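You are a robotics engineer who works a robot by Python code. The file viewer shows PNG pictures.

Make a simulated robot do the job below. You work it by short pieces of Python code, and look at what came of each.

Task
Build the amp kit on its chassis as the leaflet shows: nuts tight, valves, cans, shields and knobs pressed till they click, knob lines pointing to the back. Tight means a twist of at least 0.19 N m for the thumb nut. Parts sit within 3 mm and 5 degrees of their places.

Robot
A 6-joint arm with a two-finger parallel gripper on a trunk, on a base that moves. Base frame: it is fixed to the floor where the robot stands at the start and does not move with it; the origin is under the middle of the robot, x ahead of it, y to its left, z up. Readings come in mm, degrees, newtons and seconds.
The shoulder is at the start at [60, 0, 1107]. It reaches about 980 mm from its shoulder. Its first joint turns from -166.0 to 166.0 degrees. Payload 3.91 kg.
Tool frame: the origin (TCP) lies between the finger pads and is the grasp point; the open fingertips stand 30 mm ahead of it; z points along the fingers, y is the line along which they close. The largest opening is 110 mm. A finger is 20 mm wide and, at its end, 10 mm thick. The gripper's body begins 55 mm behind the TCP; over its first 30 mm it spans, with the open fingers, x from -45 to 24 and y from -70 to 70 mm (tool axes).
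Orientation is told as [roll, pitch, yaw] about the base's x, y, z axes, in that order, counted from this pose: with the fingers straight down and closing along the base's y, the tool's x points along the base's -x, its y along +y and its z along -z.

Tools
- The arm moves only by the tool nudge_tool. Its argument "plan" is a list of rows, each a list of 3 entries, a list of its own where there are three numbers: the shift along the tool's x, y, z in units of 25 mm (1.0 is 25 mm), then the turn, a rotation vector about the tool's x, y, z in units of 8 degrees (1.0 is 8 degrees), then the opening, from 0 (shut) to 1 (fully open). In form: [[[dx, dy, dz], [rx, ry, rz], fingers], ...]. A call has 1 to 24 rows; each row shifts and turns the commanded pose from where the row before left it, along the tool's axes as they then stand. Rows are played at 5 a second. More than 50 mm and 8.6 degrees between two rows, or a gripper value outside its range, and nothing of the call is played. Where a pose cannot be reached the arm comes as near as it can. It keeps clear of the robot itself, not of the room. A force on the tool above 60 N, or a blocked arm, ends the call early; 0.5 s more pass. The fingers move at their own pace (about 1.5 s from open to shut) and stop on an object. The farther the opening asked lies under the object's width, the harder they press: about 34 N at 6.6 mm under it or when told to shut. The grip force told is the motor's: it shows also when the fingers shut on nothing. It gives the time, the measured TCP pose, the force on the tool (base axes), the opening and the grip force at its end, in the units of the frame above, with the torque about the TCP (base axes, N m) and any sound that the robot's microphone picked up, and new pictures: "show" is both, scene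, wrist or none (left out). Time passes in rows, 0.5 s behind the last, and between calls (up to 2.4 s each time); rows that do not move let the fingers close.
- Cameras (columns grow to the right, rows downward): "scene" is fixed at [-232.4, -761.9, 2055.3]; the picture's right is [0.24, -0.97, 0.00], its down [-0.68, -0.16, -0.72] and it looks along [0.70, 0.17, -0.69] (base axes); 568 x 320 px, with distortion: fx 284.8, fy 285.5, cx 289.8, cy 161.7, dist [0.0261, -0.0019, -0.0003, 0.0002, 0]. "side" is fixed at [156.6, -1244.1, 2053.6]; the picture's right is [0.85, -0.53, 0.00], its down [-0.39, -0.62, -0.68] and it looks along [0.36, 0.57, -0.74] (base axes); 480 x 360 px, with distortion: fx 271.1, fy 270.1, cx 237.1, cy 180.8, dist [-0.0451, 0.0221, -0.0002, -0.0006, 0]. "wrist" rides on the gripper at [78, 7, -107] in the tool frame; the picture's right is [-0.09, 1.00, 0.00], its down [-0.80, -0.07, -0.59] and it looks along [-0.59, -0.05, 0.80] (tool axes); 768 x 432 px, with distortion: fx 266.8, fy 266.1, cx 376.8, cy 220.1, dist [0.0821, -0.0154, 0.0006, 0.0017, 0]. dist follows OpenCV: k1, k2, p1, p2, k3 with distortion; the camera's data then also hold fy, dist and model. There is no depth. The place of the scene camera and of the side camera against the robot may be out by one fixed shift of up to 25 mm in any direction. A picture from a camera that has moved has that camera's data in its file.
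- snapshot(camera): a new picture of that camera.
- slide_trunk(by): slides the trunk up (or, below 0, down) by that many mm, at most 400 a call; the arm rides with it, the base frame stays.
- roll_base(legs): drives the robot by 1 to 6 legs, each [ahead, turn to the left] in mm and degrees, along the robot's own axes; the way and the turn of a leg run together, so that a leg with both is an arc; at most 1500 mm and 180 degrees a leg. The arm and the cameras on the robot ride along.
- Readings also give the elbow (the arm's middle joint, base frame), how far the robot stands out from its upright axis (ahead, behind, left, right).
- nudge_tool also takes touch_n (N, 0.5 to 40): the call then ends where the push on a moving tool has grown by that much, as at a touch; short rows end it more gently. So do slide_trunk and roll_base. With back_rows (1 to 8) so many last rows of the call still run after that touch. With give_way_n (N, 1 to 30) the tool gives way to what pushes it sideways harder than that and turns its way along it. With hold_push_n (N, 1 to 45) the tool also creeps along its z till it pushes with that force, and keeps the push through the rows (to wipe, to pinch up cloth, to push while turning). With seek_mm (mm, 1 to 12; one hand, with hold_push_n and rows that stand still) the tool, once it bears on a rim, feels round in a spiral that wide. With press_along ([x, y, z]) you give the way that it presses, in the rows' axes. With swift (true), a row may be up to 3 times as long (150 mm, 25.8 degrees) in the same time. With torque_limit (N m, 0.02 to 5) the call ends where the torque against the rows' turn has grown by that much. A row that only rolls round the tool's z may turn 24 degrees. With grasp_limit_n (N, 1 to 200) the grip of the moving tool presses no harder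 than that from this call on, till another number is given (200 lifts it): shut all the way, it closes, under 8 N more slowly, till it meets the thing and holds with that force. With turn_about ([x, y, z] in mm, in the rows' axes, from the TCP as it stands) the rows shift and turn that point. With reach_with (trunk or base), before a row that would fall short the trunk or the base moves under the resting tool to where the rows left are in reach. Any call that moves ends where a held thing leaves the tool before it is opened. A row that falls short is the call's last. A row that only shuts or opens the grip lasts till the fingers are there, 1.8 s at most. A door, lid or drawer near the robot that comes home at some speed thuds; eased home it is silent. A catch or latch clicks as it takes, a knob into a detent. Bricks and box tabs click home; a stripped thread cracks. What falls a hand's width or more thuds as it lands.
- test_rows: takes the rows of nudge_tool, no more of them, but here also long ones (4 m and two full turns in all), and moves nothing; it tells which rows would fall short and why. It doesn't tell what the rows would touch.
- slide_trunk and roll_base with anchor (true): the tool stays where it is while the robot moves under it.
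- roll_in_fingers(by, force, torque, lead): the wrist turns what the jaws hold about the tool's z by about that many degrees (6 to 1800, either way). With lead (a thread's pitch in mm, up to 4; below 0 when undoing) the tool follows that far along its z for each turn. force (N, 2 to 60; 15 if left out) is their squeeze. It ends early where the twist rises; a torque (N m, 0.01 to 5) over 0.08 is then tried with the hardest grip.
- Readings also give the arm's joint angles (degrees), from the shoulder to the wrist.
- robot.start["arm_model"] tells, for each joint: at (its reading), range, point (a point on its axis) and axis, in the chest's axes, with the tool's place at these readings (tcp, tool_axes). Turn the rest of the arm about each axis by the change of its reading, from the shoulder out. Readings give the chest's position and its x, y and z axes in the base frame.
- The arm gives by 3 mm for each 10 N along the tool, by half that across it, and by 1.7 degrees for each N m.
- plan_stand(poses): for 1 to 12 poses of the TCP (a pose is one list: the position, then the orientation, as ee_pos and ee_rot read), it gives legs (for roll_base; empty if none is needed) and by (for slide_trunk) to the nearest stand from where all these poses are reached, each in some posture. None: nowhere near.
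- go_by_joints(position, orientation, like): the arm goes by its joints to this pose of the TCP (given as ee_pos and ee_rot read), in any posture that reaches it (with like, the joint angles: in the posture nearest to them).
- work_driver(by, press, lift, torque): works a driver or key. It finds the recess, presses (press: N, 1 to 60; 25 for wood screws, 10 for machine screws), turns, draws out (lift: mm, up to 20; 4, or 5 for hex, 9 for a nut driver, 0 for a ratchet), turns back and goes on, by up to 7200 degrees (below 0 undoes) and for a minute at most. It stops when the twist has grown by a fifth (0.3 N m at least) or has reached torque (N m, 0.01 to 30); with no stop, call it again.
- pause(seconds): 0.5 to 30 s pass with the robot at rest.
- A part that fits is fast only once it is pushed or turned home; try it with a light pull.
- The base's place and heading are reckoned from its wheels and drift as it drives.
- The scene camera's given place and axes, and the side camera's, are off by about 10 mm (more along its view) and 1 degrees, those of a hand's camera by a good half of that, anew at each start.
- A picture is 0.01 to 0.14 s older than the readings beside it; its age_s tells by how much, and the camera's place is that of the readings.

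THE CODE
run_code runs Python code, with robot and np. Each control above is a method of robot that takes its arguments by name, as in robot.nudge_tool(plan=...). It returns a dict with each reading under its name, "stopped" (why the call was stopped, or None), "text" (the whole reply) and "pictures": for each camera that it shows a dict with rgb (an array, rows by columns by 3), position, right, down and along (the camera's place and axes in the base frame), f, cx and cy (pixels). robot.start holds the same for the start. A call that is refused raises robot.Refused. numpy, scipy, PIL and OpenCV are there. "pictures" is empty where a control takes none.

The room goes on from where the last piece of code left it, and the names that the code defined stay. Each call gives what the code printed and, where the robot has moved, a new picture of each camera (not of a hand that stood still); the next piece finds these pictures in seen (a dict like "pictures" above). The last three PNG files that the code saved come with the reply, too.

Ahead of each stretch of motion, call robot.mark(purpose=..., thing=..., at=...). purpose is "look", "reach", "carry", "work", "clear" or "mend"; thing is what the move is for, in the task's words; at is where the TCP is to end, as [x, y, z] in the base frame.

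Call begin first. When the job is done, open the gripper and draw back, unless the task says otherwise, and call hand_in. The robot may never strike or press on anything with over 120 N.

Request:
begin()

```text
The code runs in /workdir/runs/start0.
time: 0.0
ee_pos: [-128.6, -396.2, 1183.7]
ee_rot: [0.0, 0.0, 0.1]
contact_force: [0.3, 0.5, 0.1]
ft_torque: [-0.01, 0.02, 0.02]
grip_width: 110.0
finger_force: 0.1
joint angles: [115.5, 6.7, 0.0, 106.5, 0.0, 66.8, -115.5]
elbow: [25.1, -74.8, 1500.0]
trunk travel left (down, up): [-532.0, 78.0]
robot x, y, heading: [-1.0, -0.3, -0.2]
stands out: [260.0, 260.0, 263.0, 466.0]
chest position: [0.9, -0.3, 1105.8]
chest axes: [[1.0, 0.0, 0.0001], [0.0, 1.0, 0.0], [-0.0001, 0.0, 1.0]]
at 0 s; pictures: scene, wrist, side
```

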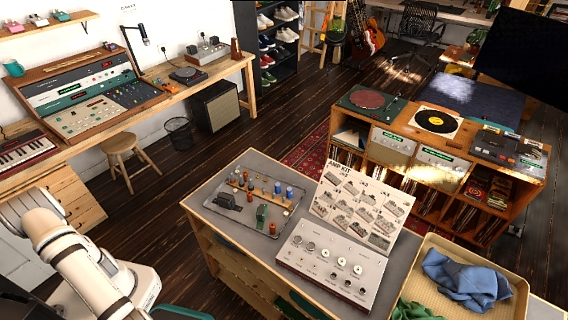

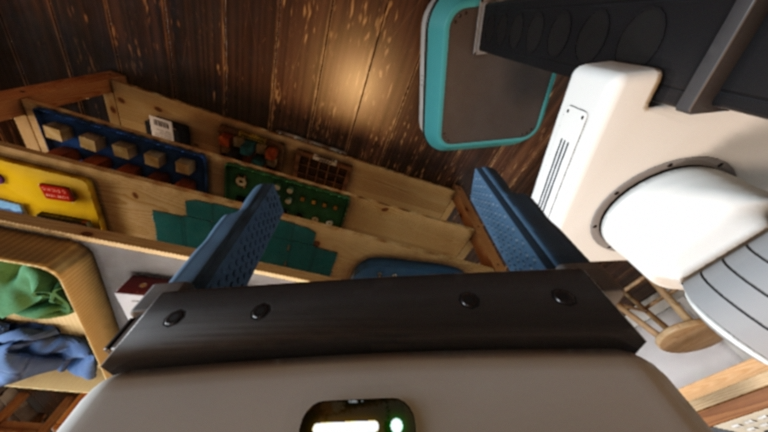

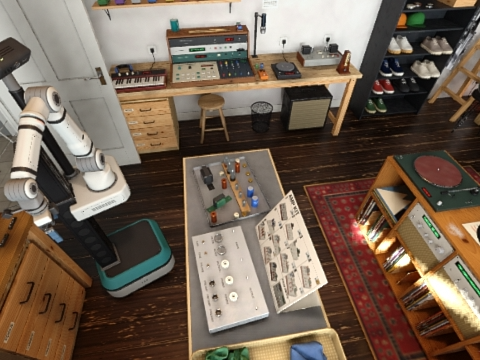

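```python
from PIL import Image
import cv2, json
print(robot.start.keys())
print(robot.start['arm_model'])
P=robot.start['pictures']
for k,v in P.items():
    print(k,{a:b for a,b in v.items() if a!='rgb'}, v['rgb'].shape)
def crop(rgb,box,s,name):
    im=Image.fromarray(rgb).crop(box); im=im.resize((int(im.width*s),int(im.height*s)),Image.BICUBIC); im.save(name)
crop(P['scene']['rgb'],(170,135,440,320),5,'a.png')
crop(P['side']['rgb'],(170,140,340,350),6,'b.png')
print(robot.start['text'])
```

```text
dict_keys(['stopped', 'text', 'time', 'ee_pos', 'ee_rot', 'contact_force', 'ft_torque', 'grip_width', 'finger_force', 'joint angles', 'elbow', 'trunk travel left (down, up)', 'robot x, y, heading', 'stands out', 'chest position', 'chest axes', 'pictures', 'arm_model'])
{'at': [115.52, 6.68, 0.0, 106.49, -0.01, 66.82, -115.52], 'range': [[-164.0, 164.0], [-84.0, 118.0], [0.0, 0.0], [2.0, 147.0], [-164.0, 164.0], [-115.0, 115.0], [-172.0, 172.0]], 'point': [[60.1, 0.0, -159.9], [60.1, 0.0, 0.1], [54.1, -12.6, 119.3], [23.9, -75.9, 393.0], [-29.4, -187.5, 381.2], [-129.0, -396.2, 282.2], [-129.1, -396.2, 212.2]], 'axis': [[-0.0001, 0.0, -1.0], [0.9024, -0.4309, -0.0001], [0.0, 0.0, 0.0], [0.9024, -0.4309, -0.0001], [-0.3961, -0.8296, -0.3935], [0.9024, -0.4308, -0.0002], [-0.0002, 0.0, -1.0]], 'slides': [False, False, False, False, False, False, False], 'tcp': [-129.1, -396.2, 77.2], 'tool_axes': [[-1.0, 0.0, 0.0002], [0.0, 1.0, 0.0], [-0.0002, 0.0, -1.0]]}
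scene {'position': array([-232.4, -761.9, 2055.3]), 'right': array([ 0.2367, -0.9716,  0.    ]), 'down': array([-0.6753, -0.1645, -0.719 ]), 'along': array([ 0.6986,  0.1702, -0.695 ]), 'f': 284.8, 'cx': 289.8, 'cy': 161.7, 'fy': 285.5, 'dist': array([ 0.0261, -0.0019, -0.0003,  0.0002,  0.    ]), 'model': 'radial', 'age_s': 0.107} (320, 568, 3)
wrist {'position': array([-206.6, -390.6, 1290.4]), 'right': array([ 0.0878,  0.9961, -0.0017]), 'down': array([ 0.8011, -0.0697,  0.5945]), 'along': array([ 0.592 , -0.0536, -0.8041]), 'f': 266.8, 'cx': 376.8, 'cy': 220.1, 'fy': 266.1, 'dist': array([ 0.0821, -0.0154,  0.0006,  0.0017,  0.    ]), 'model': 'radial', 'age_s': 0.053} (432, 768, 3)
side {'position': array([  156.6, -1244.1,  2053.6]), 'right': array([ 0.8462, -0.5329,  0.    ]), 'down': array([-0.3927, -0.6236, -0.676 ]), 'along': array([ 0.3602,  0.572 , -0.7369]), 'f': 271.1, 'cx': 237.1, 'cy': 180.8, 'fy': 270.1, 'dist': array([-0.0451,  0.0221, -0.0002, -0.0006,  0.    ]), 'model': 'radial', 'age_s': 0.117} (360, 480, 3)
time: 0.0
ee_pos: [-128.6, -396.2, 1183.7]
ee_rot: [0.0, 0.0, 0.1]
contact_force: [0.3, 0.5, 0.1]
ft_torque: [-0.01, 0.02, 0.02]
grip_width: 110.0
finger_force: 0.1
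joint angles: [115.5, 6.7, 0.0, 106.5, 0.0, 66.8, -115.5]
elbow: [25.1, -74.8, 1500.0]
trunk travel left (down, up): [-532.0, 78.0]
robot x, y, heading: [-1.0, -0.3, -0.2]
stands out: [260.0, 260.0, 263.0, 466.0]
chest position: [0.9, -0.3, 1105.8]
chest axes: [[1.0, 0.0, 0.0001], [0.0, 1.0, 0.0], [-0.0001, 0.0, 1.0]]
at 0 s; pictures: a.png, b.png
```

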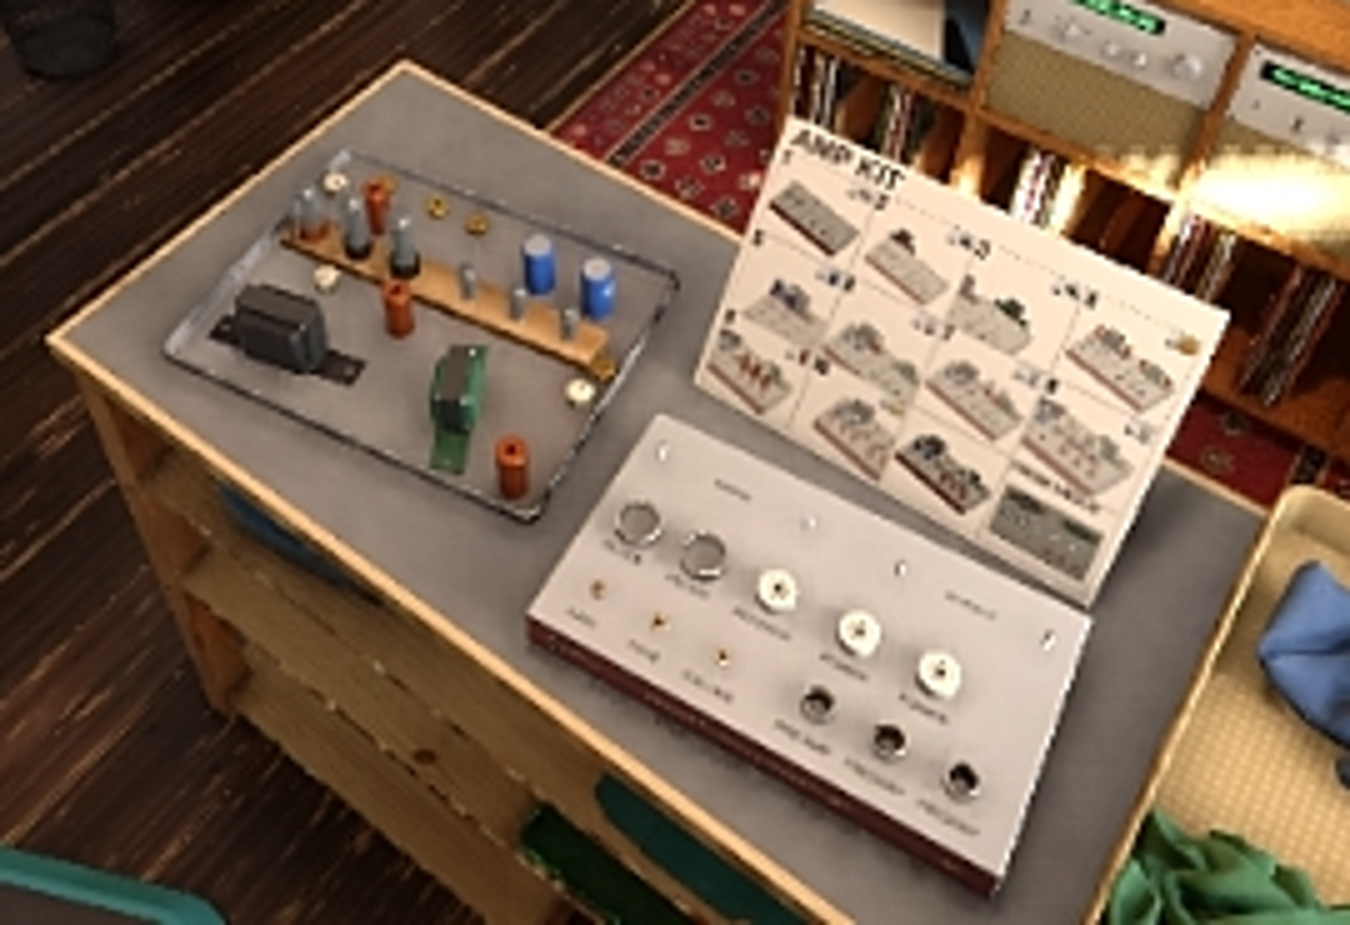

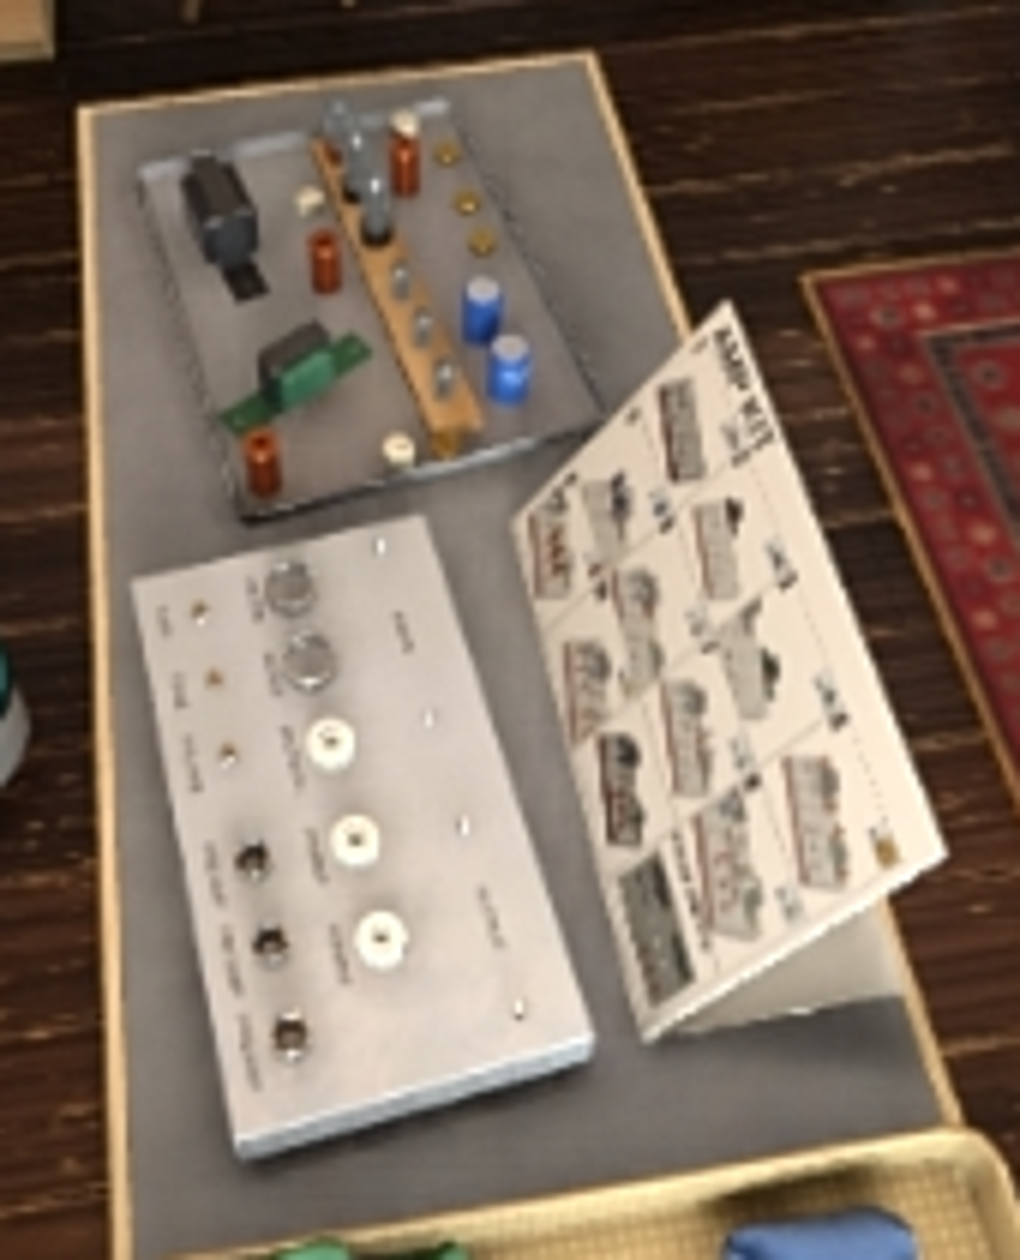

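```python
from scipy.spatial.transform import Rotation as Rot
def ray(c,u,v):
    K=np.array([[c['f'],0,c['cx']],[0,c['fy'],c['cy']],[0,0,1.]])
    p=cv2.undistortPointsIter(np.array([[[u,v]]],float),K,np.array(c['dist'],float),None,None,(cv2.TERM_CRITERIA_COUNT|cv2.TERM_CRITERIA_EPS,50,1e-9))[0,0]
    d=p[0]*np.array(c['right'])+p[1]*np.array(c['down'])+np.array(c['along'])
    return np.array(c['position'],float),d/np.linalg.norm(d)
def proj(c,X):
    X=np.atleast_2d(np.array(X,float))-c['position']
    Xc=np.stack([X@c['right'],X@c['down'],X@c['along']],1)
    K=np.array([[c['f'],0,c['cx']],[0,c['fy'],c['cy']],[0,0,1.]])
    return cv2.projectPoints(Xc,np.zeros(3),np.zeros(3),K,np.array(c['dist'],float))[0][:,0]
def tri(obs):
    A=np.zeros((3,3));b=np.zeros(3);R=[]
    for c,u,v in obs:
        o,d=ray(c,u,v);M=np.eye(3)-np.outer(d,d);A+=M;b+=M@o;R.append((o,M))
    X=np.linalg.solve(A,b)
    return X,[round(float(np.linalg.norm(M@(X-o))),1) for o,M in R]
def onz(c,u,v,z):
    o,d=ray(c,u,v);return o+d*(z-o[2])/d[2]
np.set_printoptions(precision=1,suppress=True)
sc,sd=P['scene'],P['side']
A=lambda x,y:(sc,170+x/5-.5,135+y/5-.5)
B=lambda x,y:(sd,170+x/6-.5,140+y/6-.5)
pts={'ch_FL':((528,612),(132,582)),'ch_BL':((660,413),(424,516)),'ch_BR':((1090,620),(592,1032)),'ch_FR':((997,873),(236,1137)),
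'tabFL':((48,340),(79,104)),'tabBL':((405,61),(594,52)),
'rect':((778,590),(331,742)),'pow1':((859,631),(354,840)),'pow2':((940,673),(380,938)),
'pre1':((817,703),(253,859)),'pre2':((888,740),(270,944)),'pre3':((961,778),(290,1036)),
'f1':((638,523),(291,588)),'f2':((703,555),(307,660)),
'k1':((598,588),(199,609)),'k2':((658,621),(213,678)),'k3':((722,656),(228,752)),
's1':((662,452),(380,546)),'s2':((811,521),(430,717)),'s3':((900,568),(464,824)),'s4':((1048,640),(519,1008)),
'lfTL':((790,116),(727,299)),'lfTR':((1229,314),(946,855)),'lfBL':((696,381),(512,523)),'lfBR':((1087,606),(645,1042)),
'can1':((537,245),(482,289)),'can2':((597,268),(511,348)),
'sh1':((511,447),(260,443)),'sh2':((397,290),(325,239)),'sh3':((376,190),(405,143)),
'kn1':((579,391),(398,446)),'kn2':((326,276),(310,199)),'kn3':((335,181),(405,122)),
'n1':((477,223),(482,241)),'n2':((437,207),(467,202)),'n3':((385,186),(446,153)),'n4':((601,369),(446,443)),
'trayFL':((166,350),(140,172)),'trayFR':((537,515),(245,517)),'trayBL':((342,152),(446,102)),
}
T0={}
for k,(a,b) in pts.items():
    X,e=tri([A(*a),B(*b)]);T0[k]=X;print(k,X,e)
```

```text
ch_FL [ 330.  -559.4  923.2] [2.9, 2.9]
ch_BL [ 563.4 -624.6  911.1] [3.9, 3.9]
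ch_BR [  440.4 -1025.3   913.3] [0.8, 0.8]
ch_FR [ 211.7 -956.4  922.1] [1.7, 1.7]
tabFL [539.7  26.2 870.1] [12.4, 12.4]
tabBL [1076.2 -176.5  844.7] [12.4, 12.4]
rect [ 394.1 -763.5  932.1] [1.6, 1.6]
pow1 [ 371.4 -835.2  933.7] [0.1, 0.1]
pow2 [ 351.2 -903.   933.6] [0.2, 0.2]
pre1 [ 304.5 -808.9  930.9] [0.6, 0.6]
pre2 [ 286.3 -867.   934.1] [0.3, 0.3]
pre3 [ 269.5 -924.9  934.2] [1.5, 1.5]
f1 [ 434.  -631.9  924.2] [3.0, 3.0]
f2 [ 413.  -695.   929.3] [1.9, 1.9]
k1 [ 362.8 -612.6  928.6] [3.1, 3.1]
k2 [ 345.5 -669.3  926.9] [2.0, 2.0]
k3 [ 327.6 -727.4  926.6] [1.2, 1.2]
s1 [ 513.3 -636.7  923.2] [4.2, 4.2]
s2 [ 468.5 -782.7  927.3] [0.6, 0.6]
s3 [ 445.2 -863.7  922. ] [1.1, 1.1]
s4 [ 406.1 -989.   925.2] [0.2, 0.2]
lfTL [ 785.  -699.  1119.9] [5.8, 5.8]
lfTR [  628.  -1094.3  1113.6] [2.2, 2.2]
lfBL [ 638.6 -647.5  869.2] [3.4, 3.4]
lfBR [  484.2 -1037.6   856.4] [2.2, 2.2]
can1 [ 735.4 -453.5  923.1] [6.2, 6.2]
can2 [ 719.9 -523.3  921.3] [5.3, 5.3]
sh1 [ 478.5 -501.2  932.6] [3.4, 3.4]
sh2 [ 639.8 -330.3  929.6] [8.9, 8.9]
sh3 [ 774.1 -257.4  925.2] [10.0, 10.0]
kn1 [ 593.  -535.6  880.3] [5.5, 5.5]
kn2 [ 679.3 -229.9  876.6] [7.5, 7.5]
kn3 [ 820.4 -184.3  874.2] [9.2, 9.2]
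n1 [ 798.1 -363.7  869. ] [6.9, 6.9]
n2 [ 816.  -309.5  865.3] [8.4, 8.4]
n3 [ 836.7 -238.4  863.6] [9.8, 9.8]
n4 [ 635.5 -547.8  866.3] [6.3, 6.3]
trayFL [ 550.2 -104.2  875.1] [9.5, 9.5]
trayFR [ 442.  -534.4  889.8] [4.9, 4.9]
trayBL [ 884.5 -165.6  856.4] [9.8, 9.8]
at 0 s; pictures: none, as the robot has not moved
```

```python
crop(P['side']['rgb'],(0,20,230,360),3.5,'a.png')
crop(P['scene']['rgb'],(0,120,330,320),4,'b.png')
for n,(u,v) in {'dresser floor corner':(91,284),'dresser floor 2':(72,358),'base c1':(174,262),'base c2':(120,296),'door':(140,163)}.items():
    print(n,onz(sd,u,v,0))
for z in (800,900,1000): print(z,onz(sd,30,213,z),onz(sd,0,300,z))
poses=[[830,-184,880,0,0,-20],[836,-238,865,0,0,-20],[406,-989,930,0,0,-17],[270,-925,940,0,0,-17],[362,-612,935,0,0,-17],[478,-501,900,0,0,-17],[406,-989,1050,0,0,-17],[830,-184,1020,0,0,-20],[362,-612,1050,0,0,-17]]
r=robot.plan_stand(poses=poses);print(r['text'])
```

```text
dresser floor corner [-367.7   33.1    0. ]
dresser floor 2 [-584.6 -407.1    0. ]
base c1 [ 251.2 -135.6    0. ]
base c2 [-202.5 -175.5    0. ]
door [ 398.7 1144.7    0. ]
800 [-372.8  149.8  800. ] [-533.2 -321.8  800. ]
900 [-330.6   38.6  900. ] [-478.1 -395.4  900. ]
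1000 [-288.3  -72.6 1000. ] [-423.1 -468.9 1000. ]
legs: [[0.0, -76.0], [309.2, 0.0], [0.0, 46.0]]
by: 0.0
at 0 s; pictures: scene, wrist, side, a.png, b.png
```

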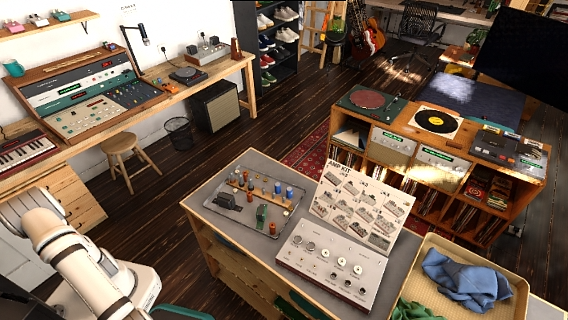

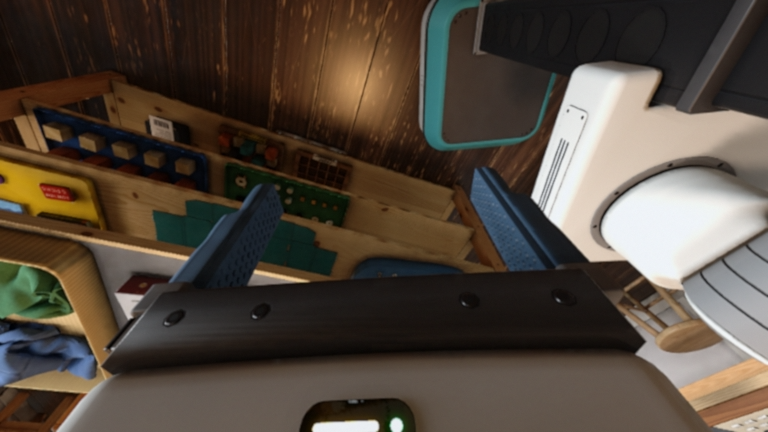

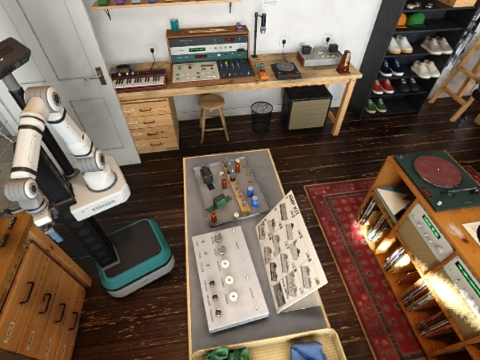

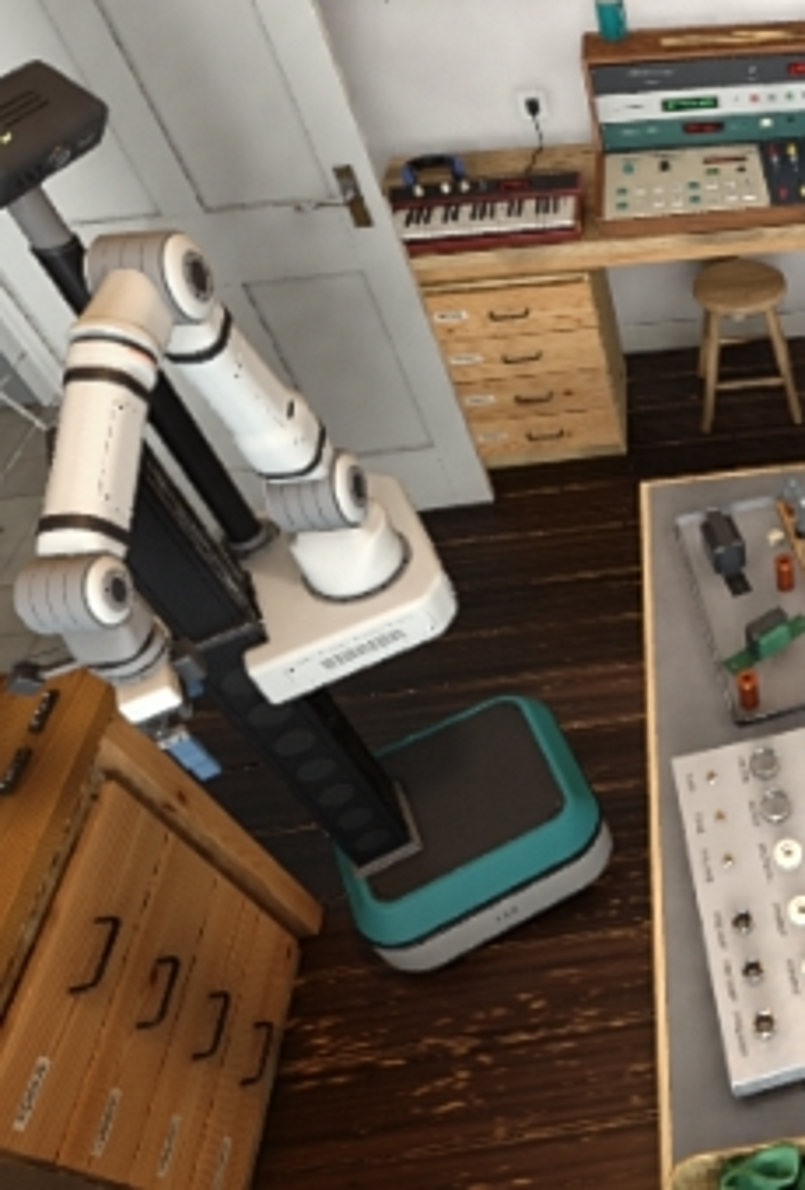

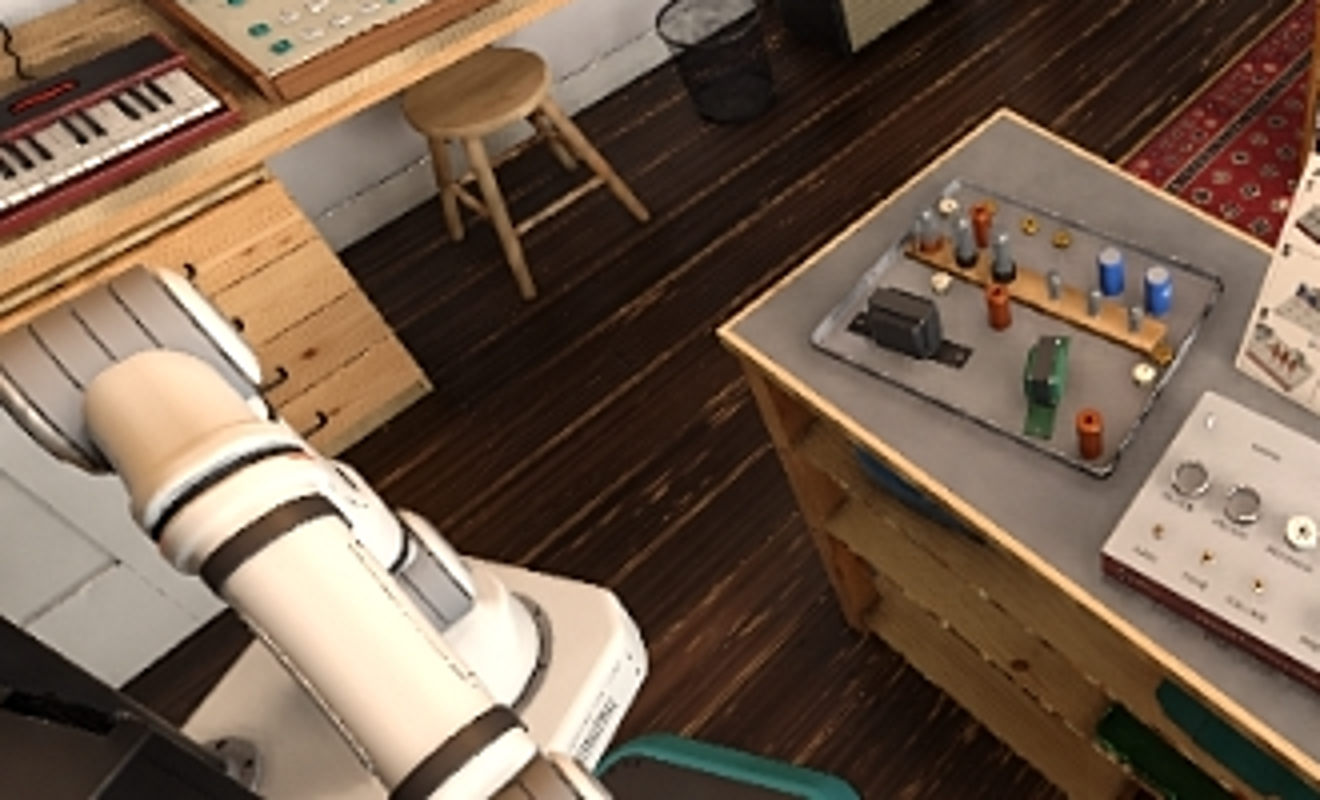

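```python
for z in (862,):
    for p in [(79,104),(90,582),(105,950),(120,1250)]:
        X=onz(*B(*p),z);print('side',X, X[0]*.935-X[1]*.354)
    for p in [(48,340),(400,600),(820,920)]:
        X=onz(*A(*p),z);print('scene',X, X[0]*.935-X[1]*.354)
# base outline (top rim of the teal cover)
for z in (150,200,250):
    print(z,[onz(sd,x/3.5,20+y/3.5,z)[:2] for x,y in [(515,697),(545,708),(595,805),(590,835),(410,935),(370,930),(340,860)]])
w=P['wrist']
for z in (200,250):
    print(z,[onz(w,x,y,z)[:2] for x,y in [(422,20),(422,130),(440,149),(520,142)]])
import inspect
print([m for m in dir(robot) if not m.startswith('_')])
```

```text
side [552.6  49.3 862. ] 499.2202789568864
side [ 311.9 -501.1  862. ] 468.9974268924202
side [ 192.1 -784.1  862. ] 457.206852542554
side [ 118.5 -961.8  862. ] 451.2918851928647
scene [532.1  20.7 862. ] 490.1817105167658
scene [ 341.5 -435.3  862. ] 473.40441164446764
scene [ 170.1 -835.8  862. ] 454.89676195477705
150 [array([206.8, 265.1]), array([257.2, 196.1]), array([ 258.1, -107.5]), array([ 220.5, -169. ]), array([-175.6, -181.3]), array([-242.3, -128.2]), array([-258.2,   59.1])]
200 [array([205.4, 225.4]), array([254.5, 158.3]), array([ 255.4, -137.4]), array([ 218.8, -197.2]), array([-166.8, -209.2]), array([-231.8, -157.6]), array([-247.3,   24.9])]
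250 [array([204.1, 185.8]), array([251.9, 120.4]), array([ 252.8, -167.3]), array([ 217.1, -225.4]), array([-158.1, -237.2]), array([-221.4, -186.9]), array([-236.4,   -9.4])]
200 [array([-182.9, -250.9]), array([ 161.1, -242.4]), array([ 247.7, -166. ]), array([250.9, 152.5])]
250 [array([-184. , -257.3]), array([ 144.3, -249.2]), array([ 226.8, -176.3]), array([229.9, 127.6])]
['Refused', 'start']
at 0 s; pictures: none, as the robot has not moved
```

```python
R0=np.array([[-1,0,0],[0,1,0],[0,0,-1.]])
def RM(rpy): return Rot.from_euler('xyz',rpy,degrees=True).as_matrix()@R0
def RPY(R): return Rot.from_matrix(R@R0.T).as_euler('xyz',degrees=True)
S={'last':robot.start}
def rec(r,pr=True):
    S['last']=r
    if pr: print('t',r['time'],'pos',np.array(r['ee_pos']),'rot',np.array(r['ee_rot']),'F',r['contact_force'],'T',r['ft_torque'],'grip',r['grip_width'],r['finger_force'],'stopped',r['stopped'])
    return r
robot.mark(purpose='look',thing='leaflet',at=[490,-813,1130])
r=rec(robot.go_by_joints(position=[586,-279,1130],orientation=[0,-37,1],like=[28,35,0,80,0,30,-28]))
print(r['text'])
if not r['stopped']:
    r=rec(robot.roll_base(legs=[[0,-88],[255,0],[93,65]]))
    print(r['text'])
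```

```text
t 3.7 pos [ 586.5 -279.  1129.9] rot [  0.2 -36.8   0.9] F [-0.2, -0.5, -0.5] T [-0.01, -0.02, -0.03] grip 110.0 0.2 stopped None
time: 3.7
ee_pos: [586.5, -279.0, 1129.9]
ee_rot: [0.2, -36.8, 0.9]
contact_force: [-0.2, -0.5, -0.5]
ft_torque: [-0.01, -0.02, -0.03]
grip_width: 110.0
finger_force: 0.2
joint angles: [34.8, 18.9, 0.0, 105.6, 42.4, 31.3, -67.9]
elbow: [196.2, -93.1, 1472.3]
trunk travel left (down, up): [-532.0, 78.0]
robot x, y, heading: [-1.0, -0.3, -0.2]
stands out: [614.0, 260.0, 263.0, 349.0]
chest position: [1.1, -0.2, 1105.8]
chest axes: [[1.0, 0.0, -0.0001], [0.0, 1.0, -0.0001], [0.0001, 0.0001, 1.0]]
t 12.9 pos [ 471.7 -840.6 1130.7] rot [  0.2 -36.8 -24.7] F [0.9, -0.3, -0.3] T [0.01, 0.01, 0.0] grip 110.0 0.1 stopped None
time: 12.9
ee_pos: [471.7, -840.6, 1130.7]
ee_rot: [0.2, -36.8, -24.7]
contact_force: [0.9, -0.3, -0.3]
ft_torque: [0.01, 0.01, 0.0]
grip_width: 110.0
finger_force: 0.1
joint angles: [34.9, 18.9, 0.0, 105.7, 42.6, 31.4, -68.3]
elbow: [200.0, -507.0, 1474.1]
trunk travel left (down, up): [-532.0, 78.0]
robot x, y, heading: [65.3, -336.4, -25.6]
stands out: [613.0, 260.0, 263.0, 349.0]
chest position: [63.9, -336.9, 1107.3]
chest axes: [[0.9008, -0.4342, -0.0005], [0.4342, 0.9008, -0.0001], [0.0004, -0.0001, 1.0]]
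at 13 s; pictures: scene, wrist, side
```

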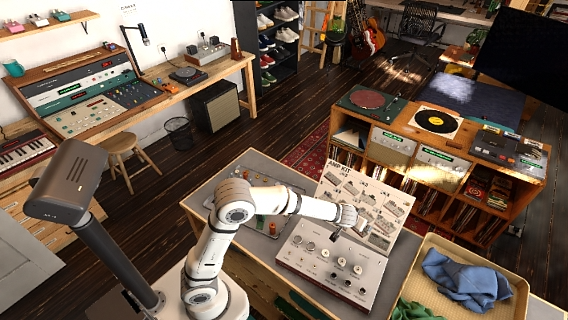

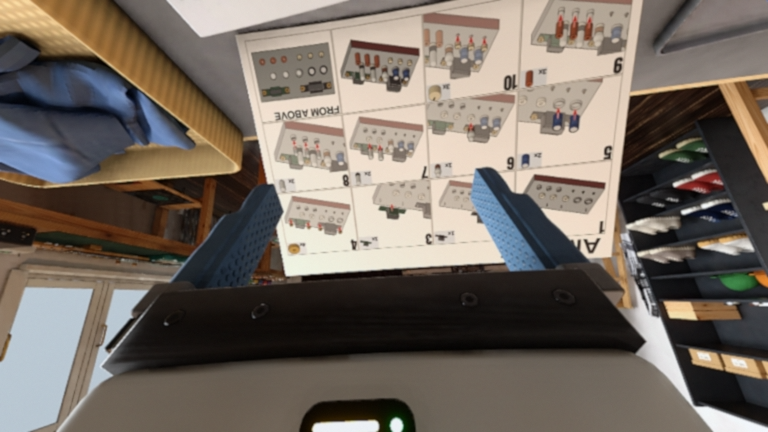

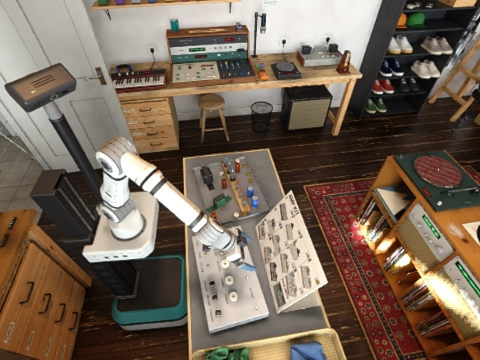

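```python
def snap(cam='wrist',n=4):
    ps=[robot.snapshot(camera=cam)['pictures'][cam] for i in range(n)]
    c=dict(ps[-1]); c['rgb']=np.clip(np.mean([p['rgb'].astype(float) for p in ps],0)+.5,0,255).astype(np.uint8)
    c['ee']=(np.array(S['last']['ee_pos']),np.array(S['last']['ee_rot']))
    return c
V={}
V['leaf']=c=snap(n=6)
print({a:b for a,b in c.items() if a!='rgb'})
def cropr(rgb,box,s,name):
    im=Image.fromarray(rgb).crop(box); im=im.resize((int(im.width*s),int(im.height*s)),Image.LANCZOS).rotate(180); im.save(name)
cropr(c['rgb'],(235,0,650,285),3.5,'a.png')
cropr(c['rgb'],(420,0,650,180),6.5,'b.png')
cropr(c['rgb'],(235,15,440,265),6,'c.png')
```

```text
{'position': array([ 360.8, -784.1, 1168.7]), 'right': array([0.5, 0.9, 0.1]), 'down': array([ 0.2, -0.2,  1. ]), 'along': array([ 0.8, -0.4, -0.3]), 'f': 266.8, 'cx': 376.8, 'cy': 220.1, 'fy': 266.1, 'dist': array([ 0.1, -0. ,  0. ,  0. ,  0. ]), 'model': 'radial', 'age_s': 0.047, 'ee': (array([ 471.7, -840.6, 1130.7]), array([  0.2, -36.8, -24.7]))}
at 13 s; pictures: a.png, b.png, c.png
```

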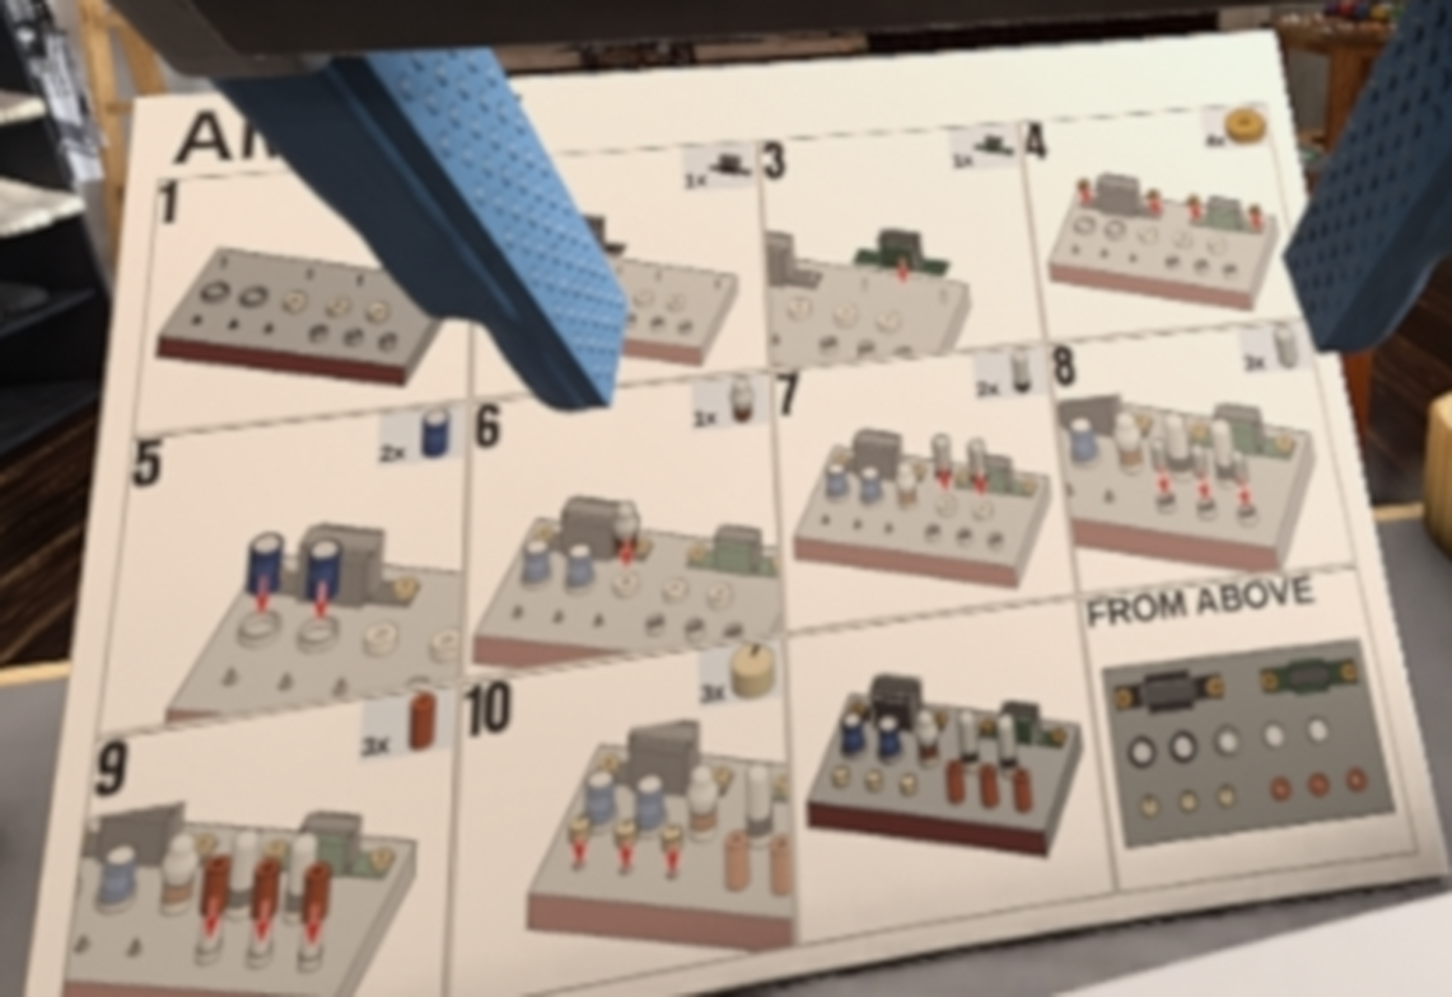

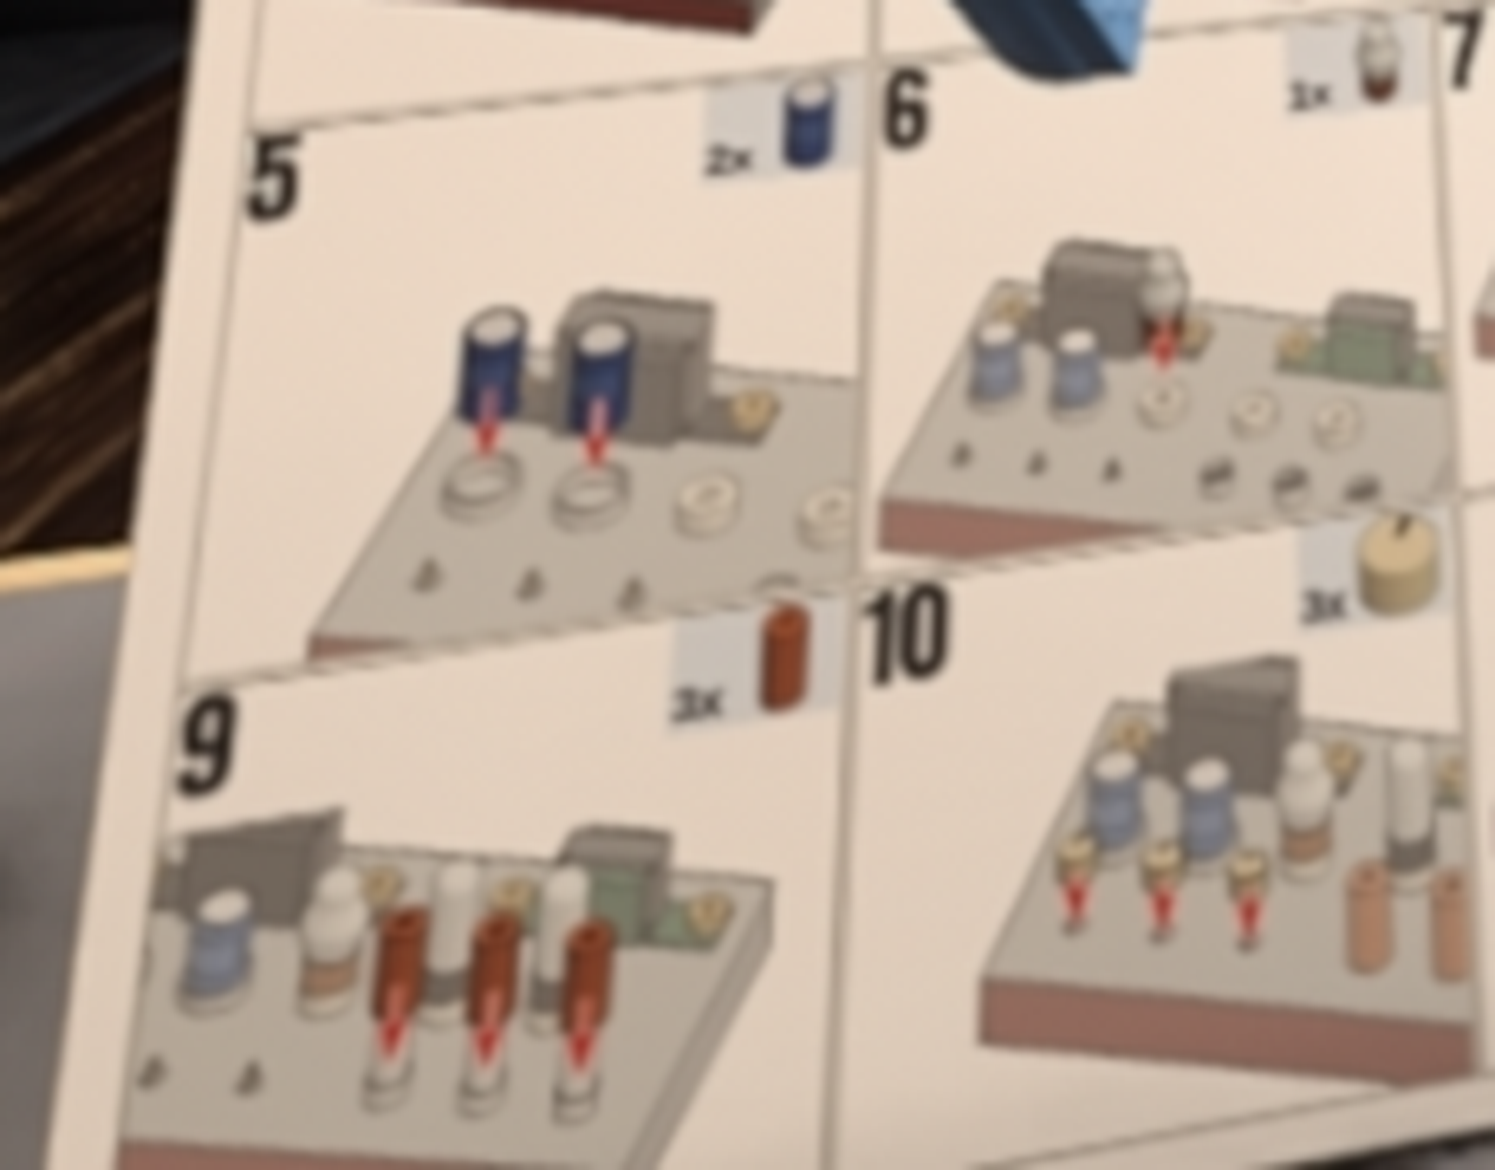

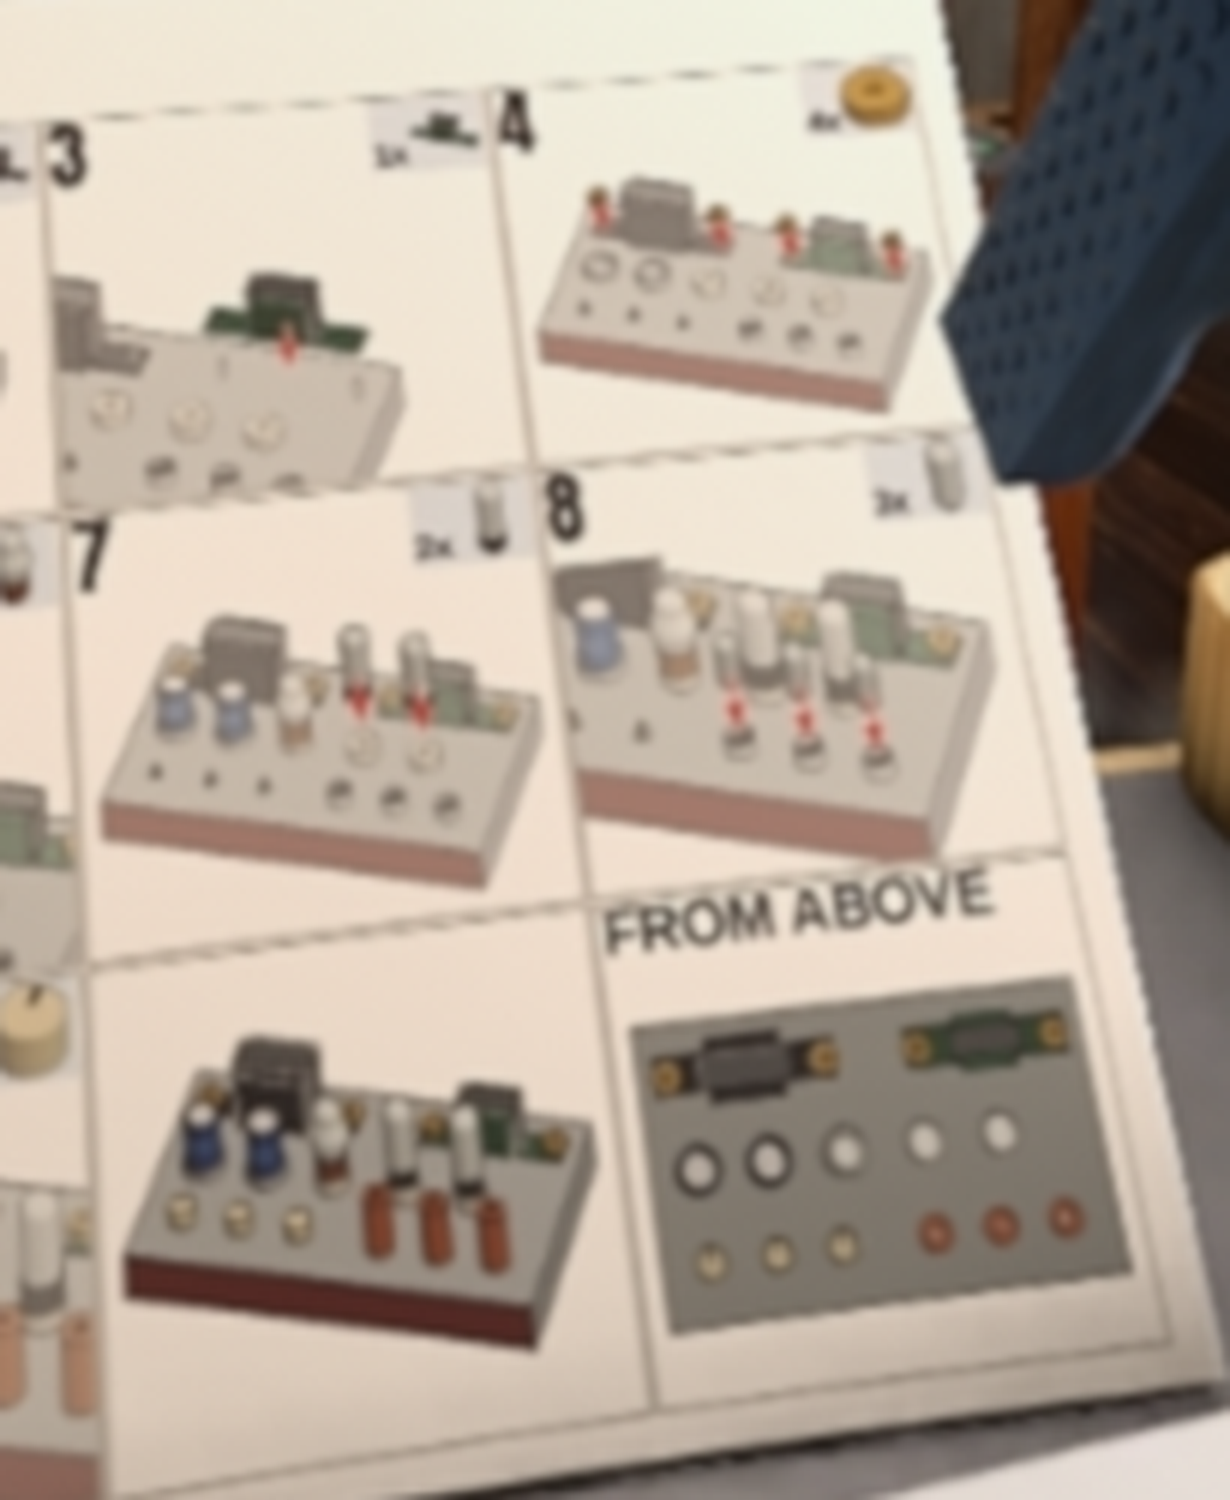

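```python
def cur():
    r=S['last'];return np.array(r['ee_pos'],float),RM(r['ee_rot'])
S['g']=1.0
def mkrows(poses,grips,start=None):
    p,R=cur() if start is None else start
    rows=[]
    for (q,Q),g in zip(poses,grips):
        d=R.T@(q-p)/25; w=np.degrees(Rot.from_matrix(R.T@Q).as_rotvec())/8
        rows.append([[float(x) for x in d],[float(x) for x in w],float(np.clip(g,0,1))]);p,R=q,Q
    return rows
def path(wps,g=None,v=42,wv=8.0,blend=25,gspan=(0,1),vend=None,ease=True):
    # wps: list of (pos, rpy or None); rounded corners, eased speed
    p0,Rc=cur();Ps=[p0];Rs=[Rc]
    for q,o in wps:
        Ps.append(np.array(q,float));Rs.append(Rs[-1] if o is None else (RM(o) if np.ndim(o)==1 else o))
    dp=[];dq=[]
    E=[RPY(R) for R in Rs]
    for i in range(1,len(E)):
        if wps[i-1][1] is not None and np.ndim(wps[i-1][1])==1: E[i]=np.array(wps[i-1][1],float)
        elif wps[i-1][1] is None: E[i]=E[i-1]
    if len(E)>1:
        E[0]=E[0].copy()
        if 'yaw' in S: E[0][2]+=360*round((S['yaw']-E[0][2])/360)
        for i in range(1,len(E)):
            if wps[i-1][1] is None: E[i]=E[i-1]
    X=[]
    for i in range(len(Ps)-1):
        L=max(np.linalg.norm(Ps[i+1]-Ps[i]),np.linalg.norm(E[i+1]-E[i])*v/wv,1e-3);n=max(2,int(L*2))
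        t=np.linspace(0,1,n,endpoint=False)[:,None]
        X.append(np.hstack([Ps[i]+(Ps[i+1]-Ps[i])*t,E[i]+(E[i+1]-E[i])*t]))
    X=np.vstack(X+[np.hstack([Ps[-1],E[-1]])[None]])
    k=int(min(blend*2,len(X)//3))
    if k>1 and len(Ps)>2:
        Xp=np.vstack([2*X[0]-X[k:0:-1],X,2*X[-1]-X[-2:-k-2:-1]])
        ker=np.ones(2*k+1)/(2*k+1);X=np.stack([np.convolve(Xp[:,j],ker,'valid') for j in range(6)],1)
    ds=np.maximum(np.linalg.norm(np.diff(X[:,:3],axis=0),axis=1),np.linalg.norm(np.diff(X[:,3:],axis=0),axis=1)*v/wv)
    s=np.r_[0,np.cumsum(ds)];L=s[-1]
    n=1
    while True:
        w=np.ones(n)
        if ease and n>=2: w[0]=.5;w[-1]=.4
        if ease and n>=5: w[1]=.85;w[-2]=.75
        if L*w.max()/w.sum()<=v: break
        n+=1
    ss=np.cumsum(w)/w.sum()*L
    Y=np.stack([np.interp(ss,s,X[:,j]) for j in range(6)],1)
    poses=[(y[:3],RM(y[3:])) for y in Y]
    g0=S['g'];g=g0 if g is None else g
    fr=ss/max(L,1e-6)
    grips=[g if f>=gspan[0] else g0 for f in fr]
    return poses,grips,Y
def go(wps,g=None,pr=True,v=42,wv=8.0,blend=25,gspan=(0,1),test=False,tail=0,ease=True,**kw):
    poses,grips,Y=path(wps,g,v,wv,blend,gspan,ease=ease)
    rows=mkrows(poses,grips)+[[[0,0,0],[0,0,0],float(grips[-1])]]*tail
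    if test:
        for i in range(0,1): print(len(rows),robot.test_rows(plan=rows[:24])['text'])
        return
    for i in range(0,len(rows),24):
        r=robot.nudge_tool(plan=rows[i:i+24],**kw);rec(r,pr)
        if r['stopped']: break
    S['g']=grips[-1];S['yaw']=Y[-1,5];S['cmd']=Y[-1]
    extra=[l for l in r['text'].split('\n') if not l.startswith(('time','ee_','contact_force','ft_torque','grip_width','finger_force','joint angles','elbow','trunk travel','robot x','stands out','chest'))]
    if pr and extra: print('   >>',extra)
    return r
robot.mark(purpose='look',thing='chassis',at=[363,-863,1040])
r=go([([363,-863,1040],[0,0,-17])])
print(r['joint angles'])
V['A']=c=snap()
cropr(c['rgb'],(0,0,768,290),2.4,'a.png')
```

```text
t 14.9 pos [ 361.5 -865.2 1039. ] rot [  0.1  -0.2 -17. ] F [-0.4, 0.1, 0.9] T [0.0, 0.0, -0.03] grip 110.0 0.0 stopped None
   >> ["joints allow a turn about the tool's z of: [220.0, -120.0]"]
[38.4, 30.8, 0.0, 95.3, 0.2, 53.8, -47.3]
at 15 s; pictures: scene, wrist, side, a.png
```

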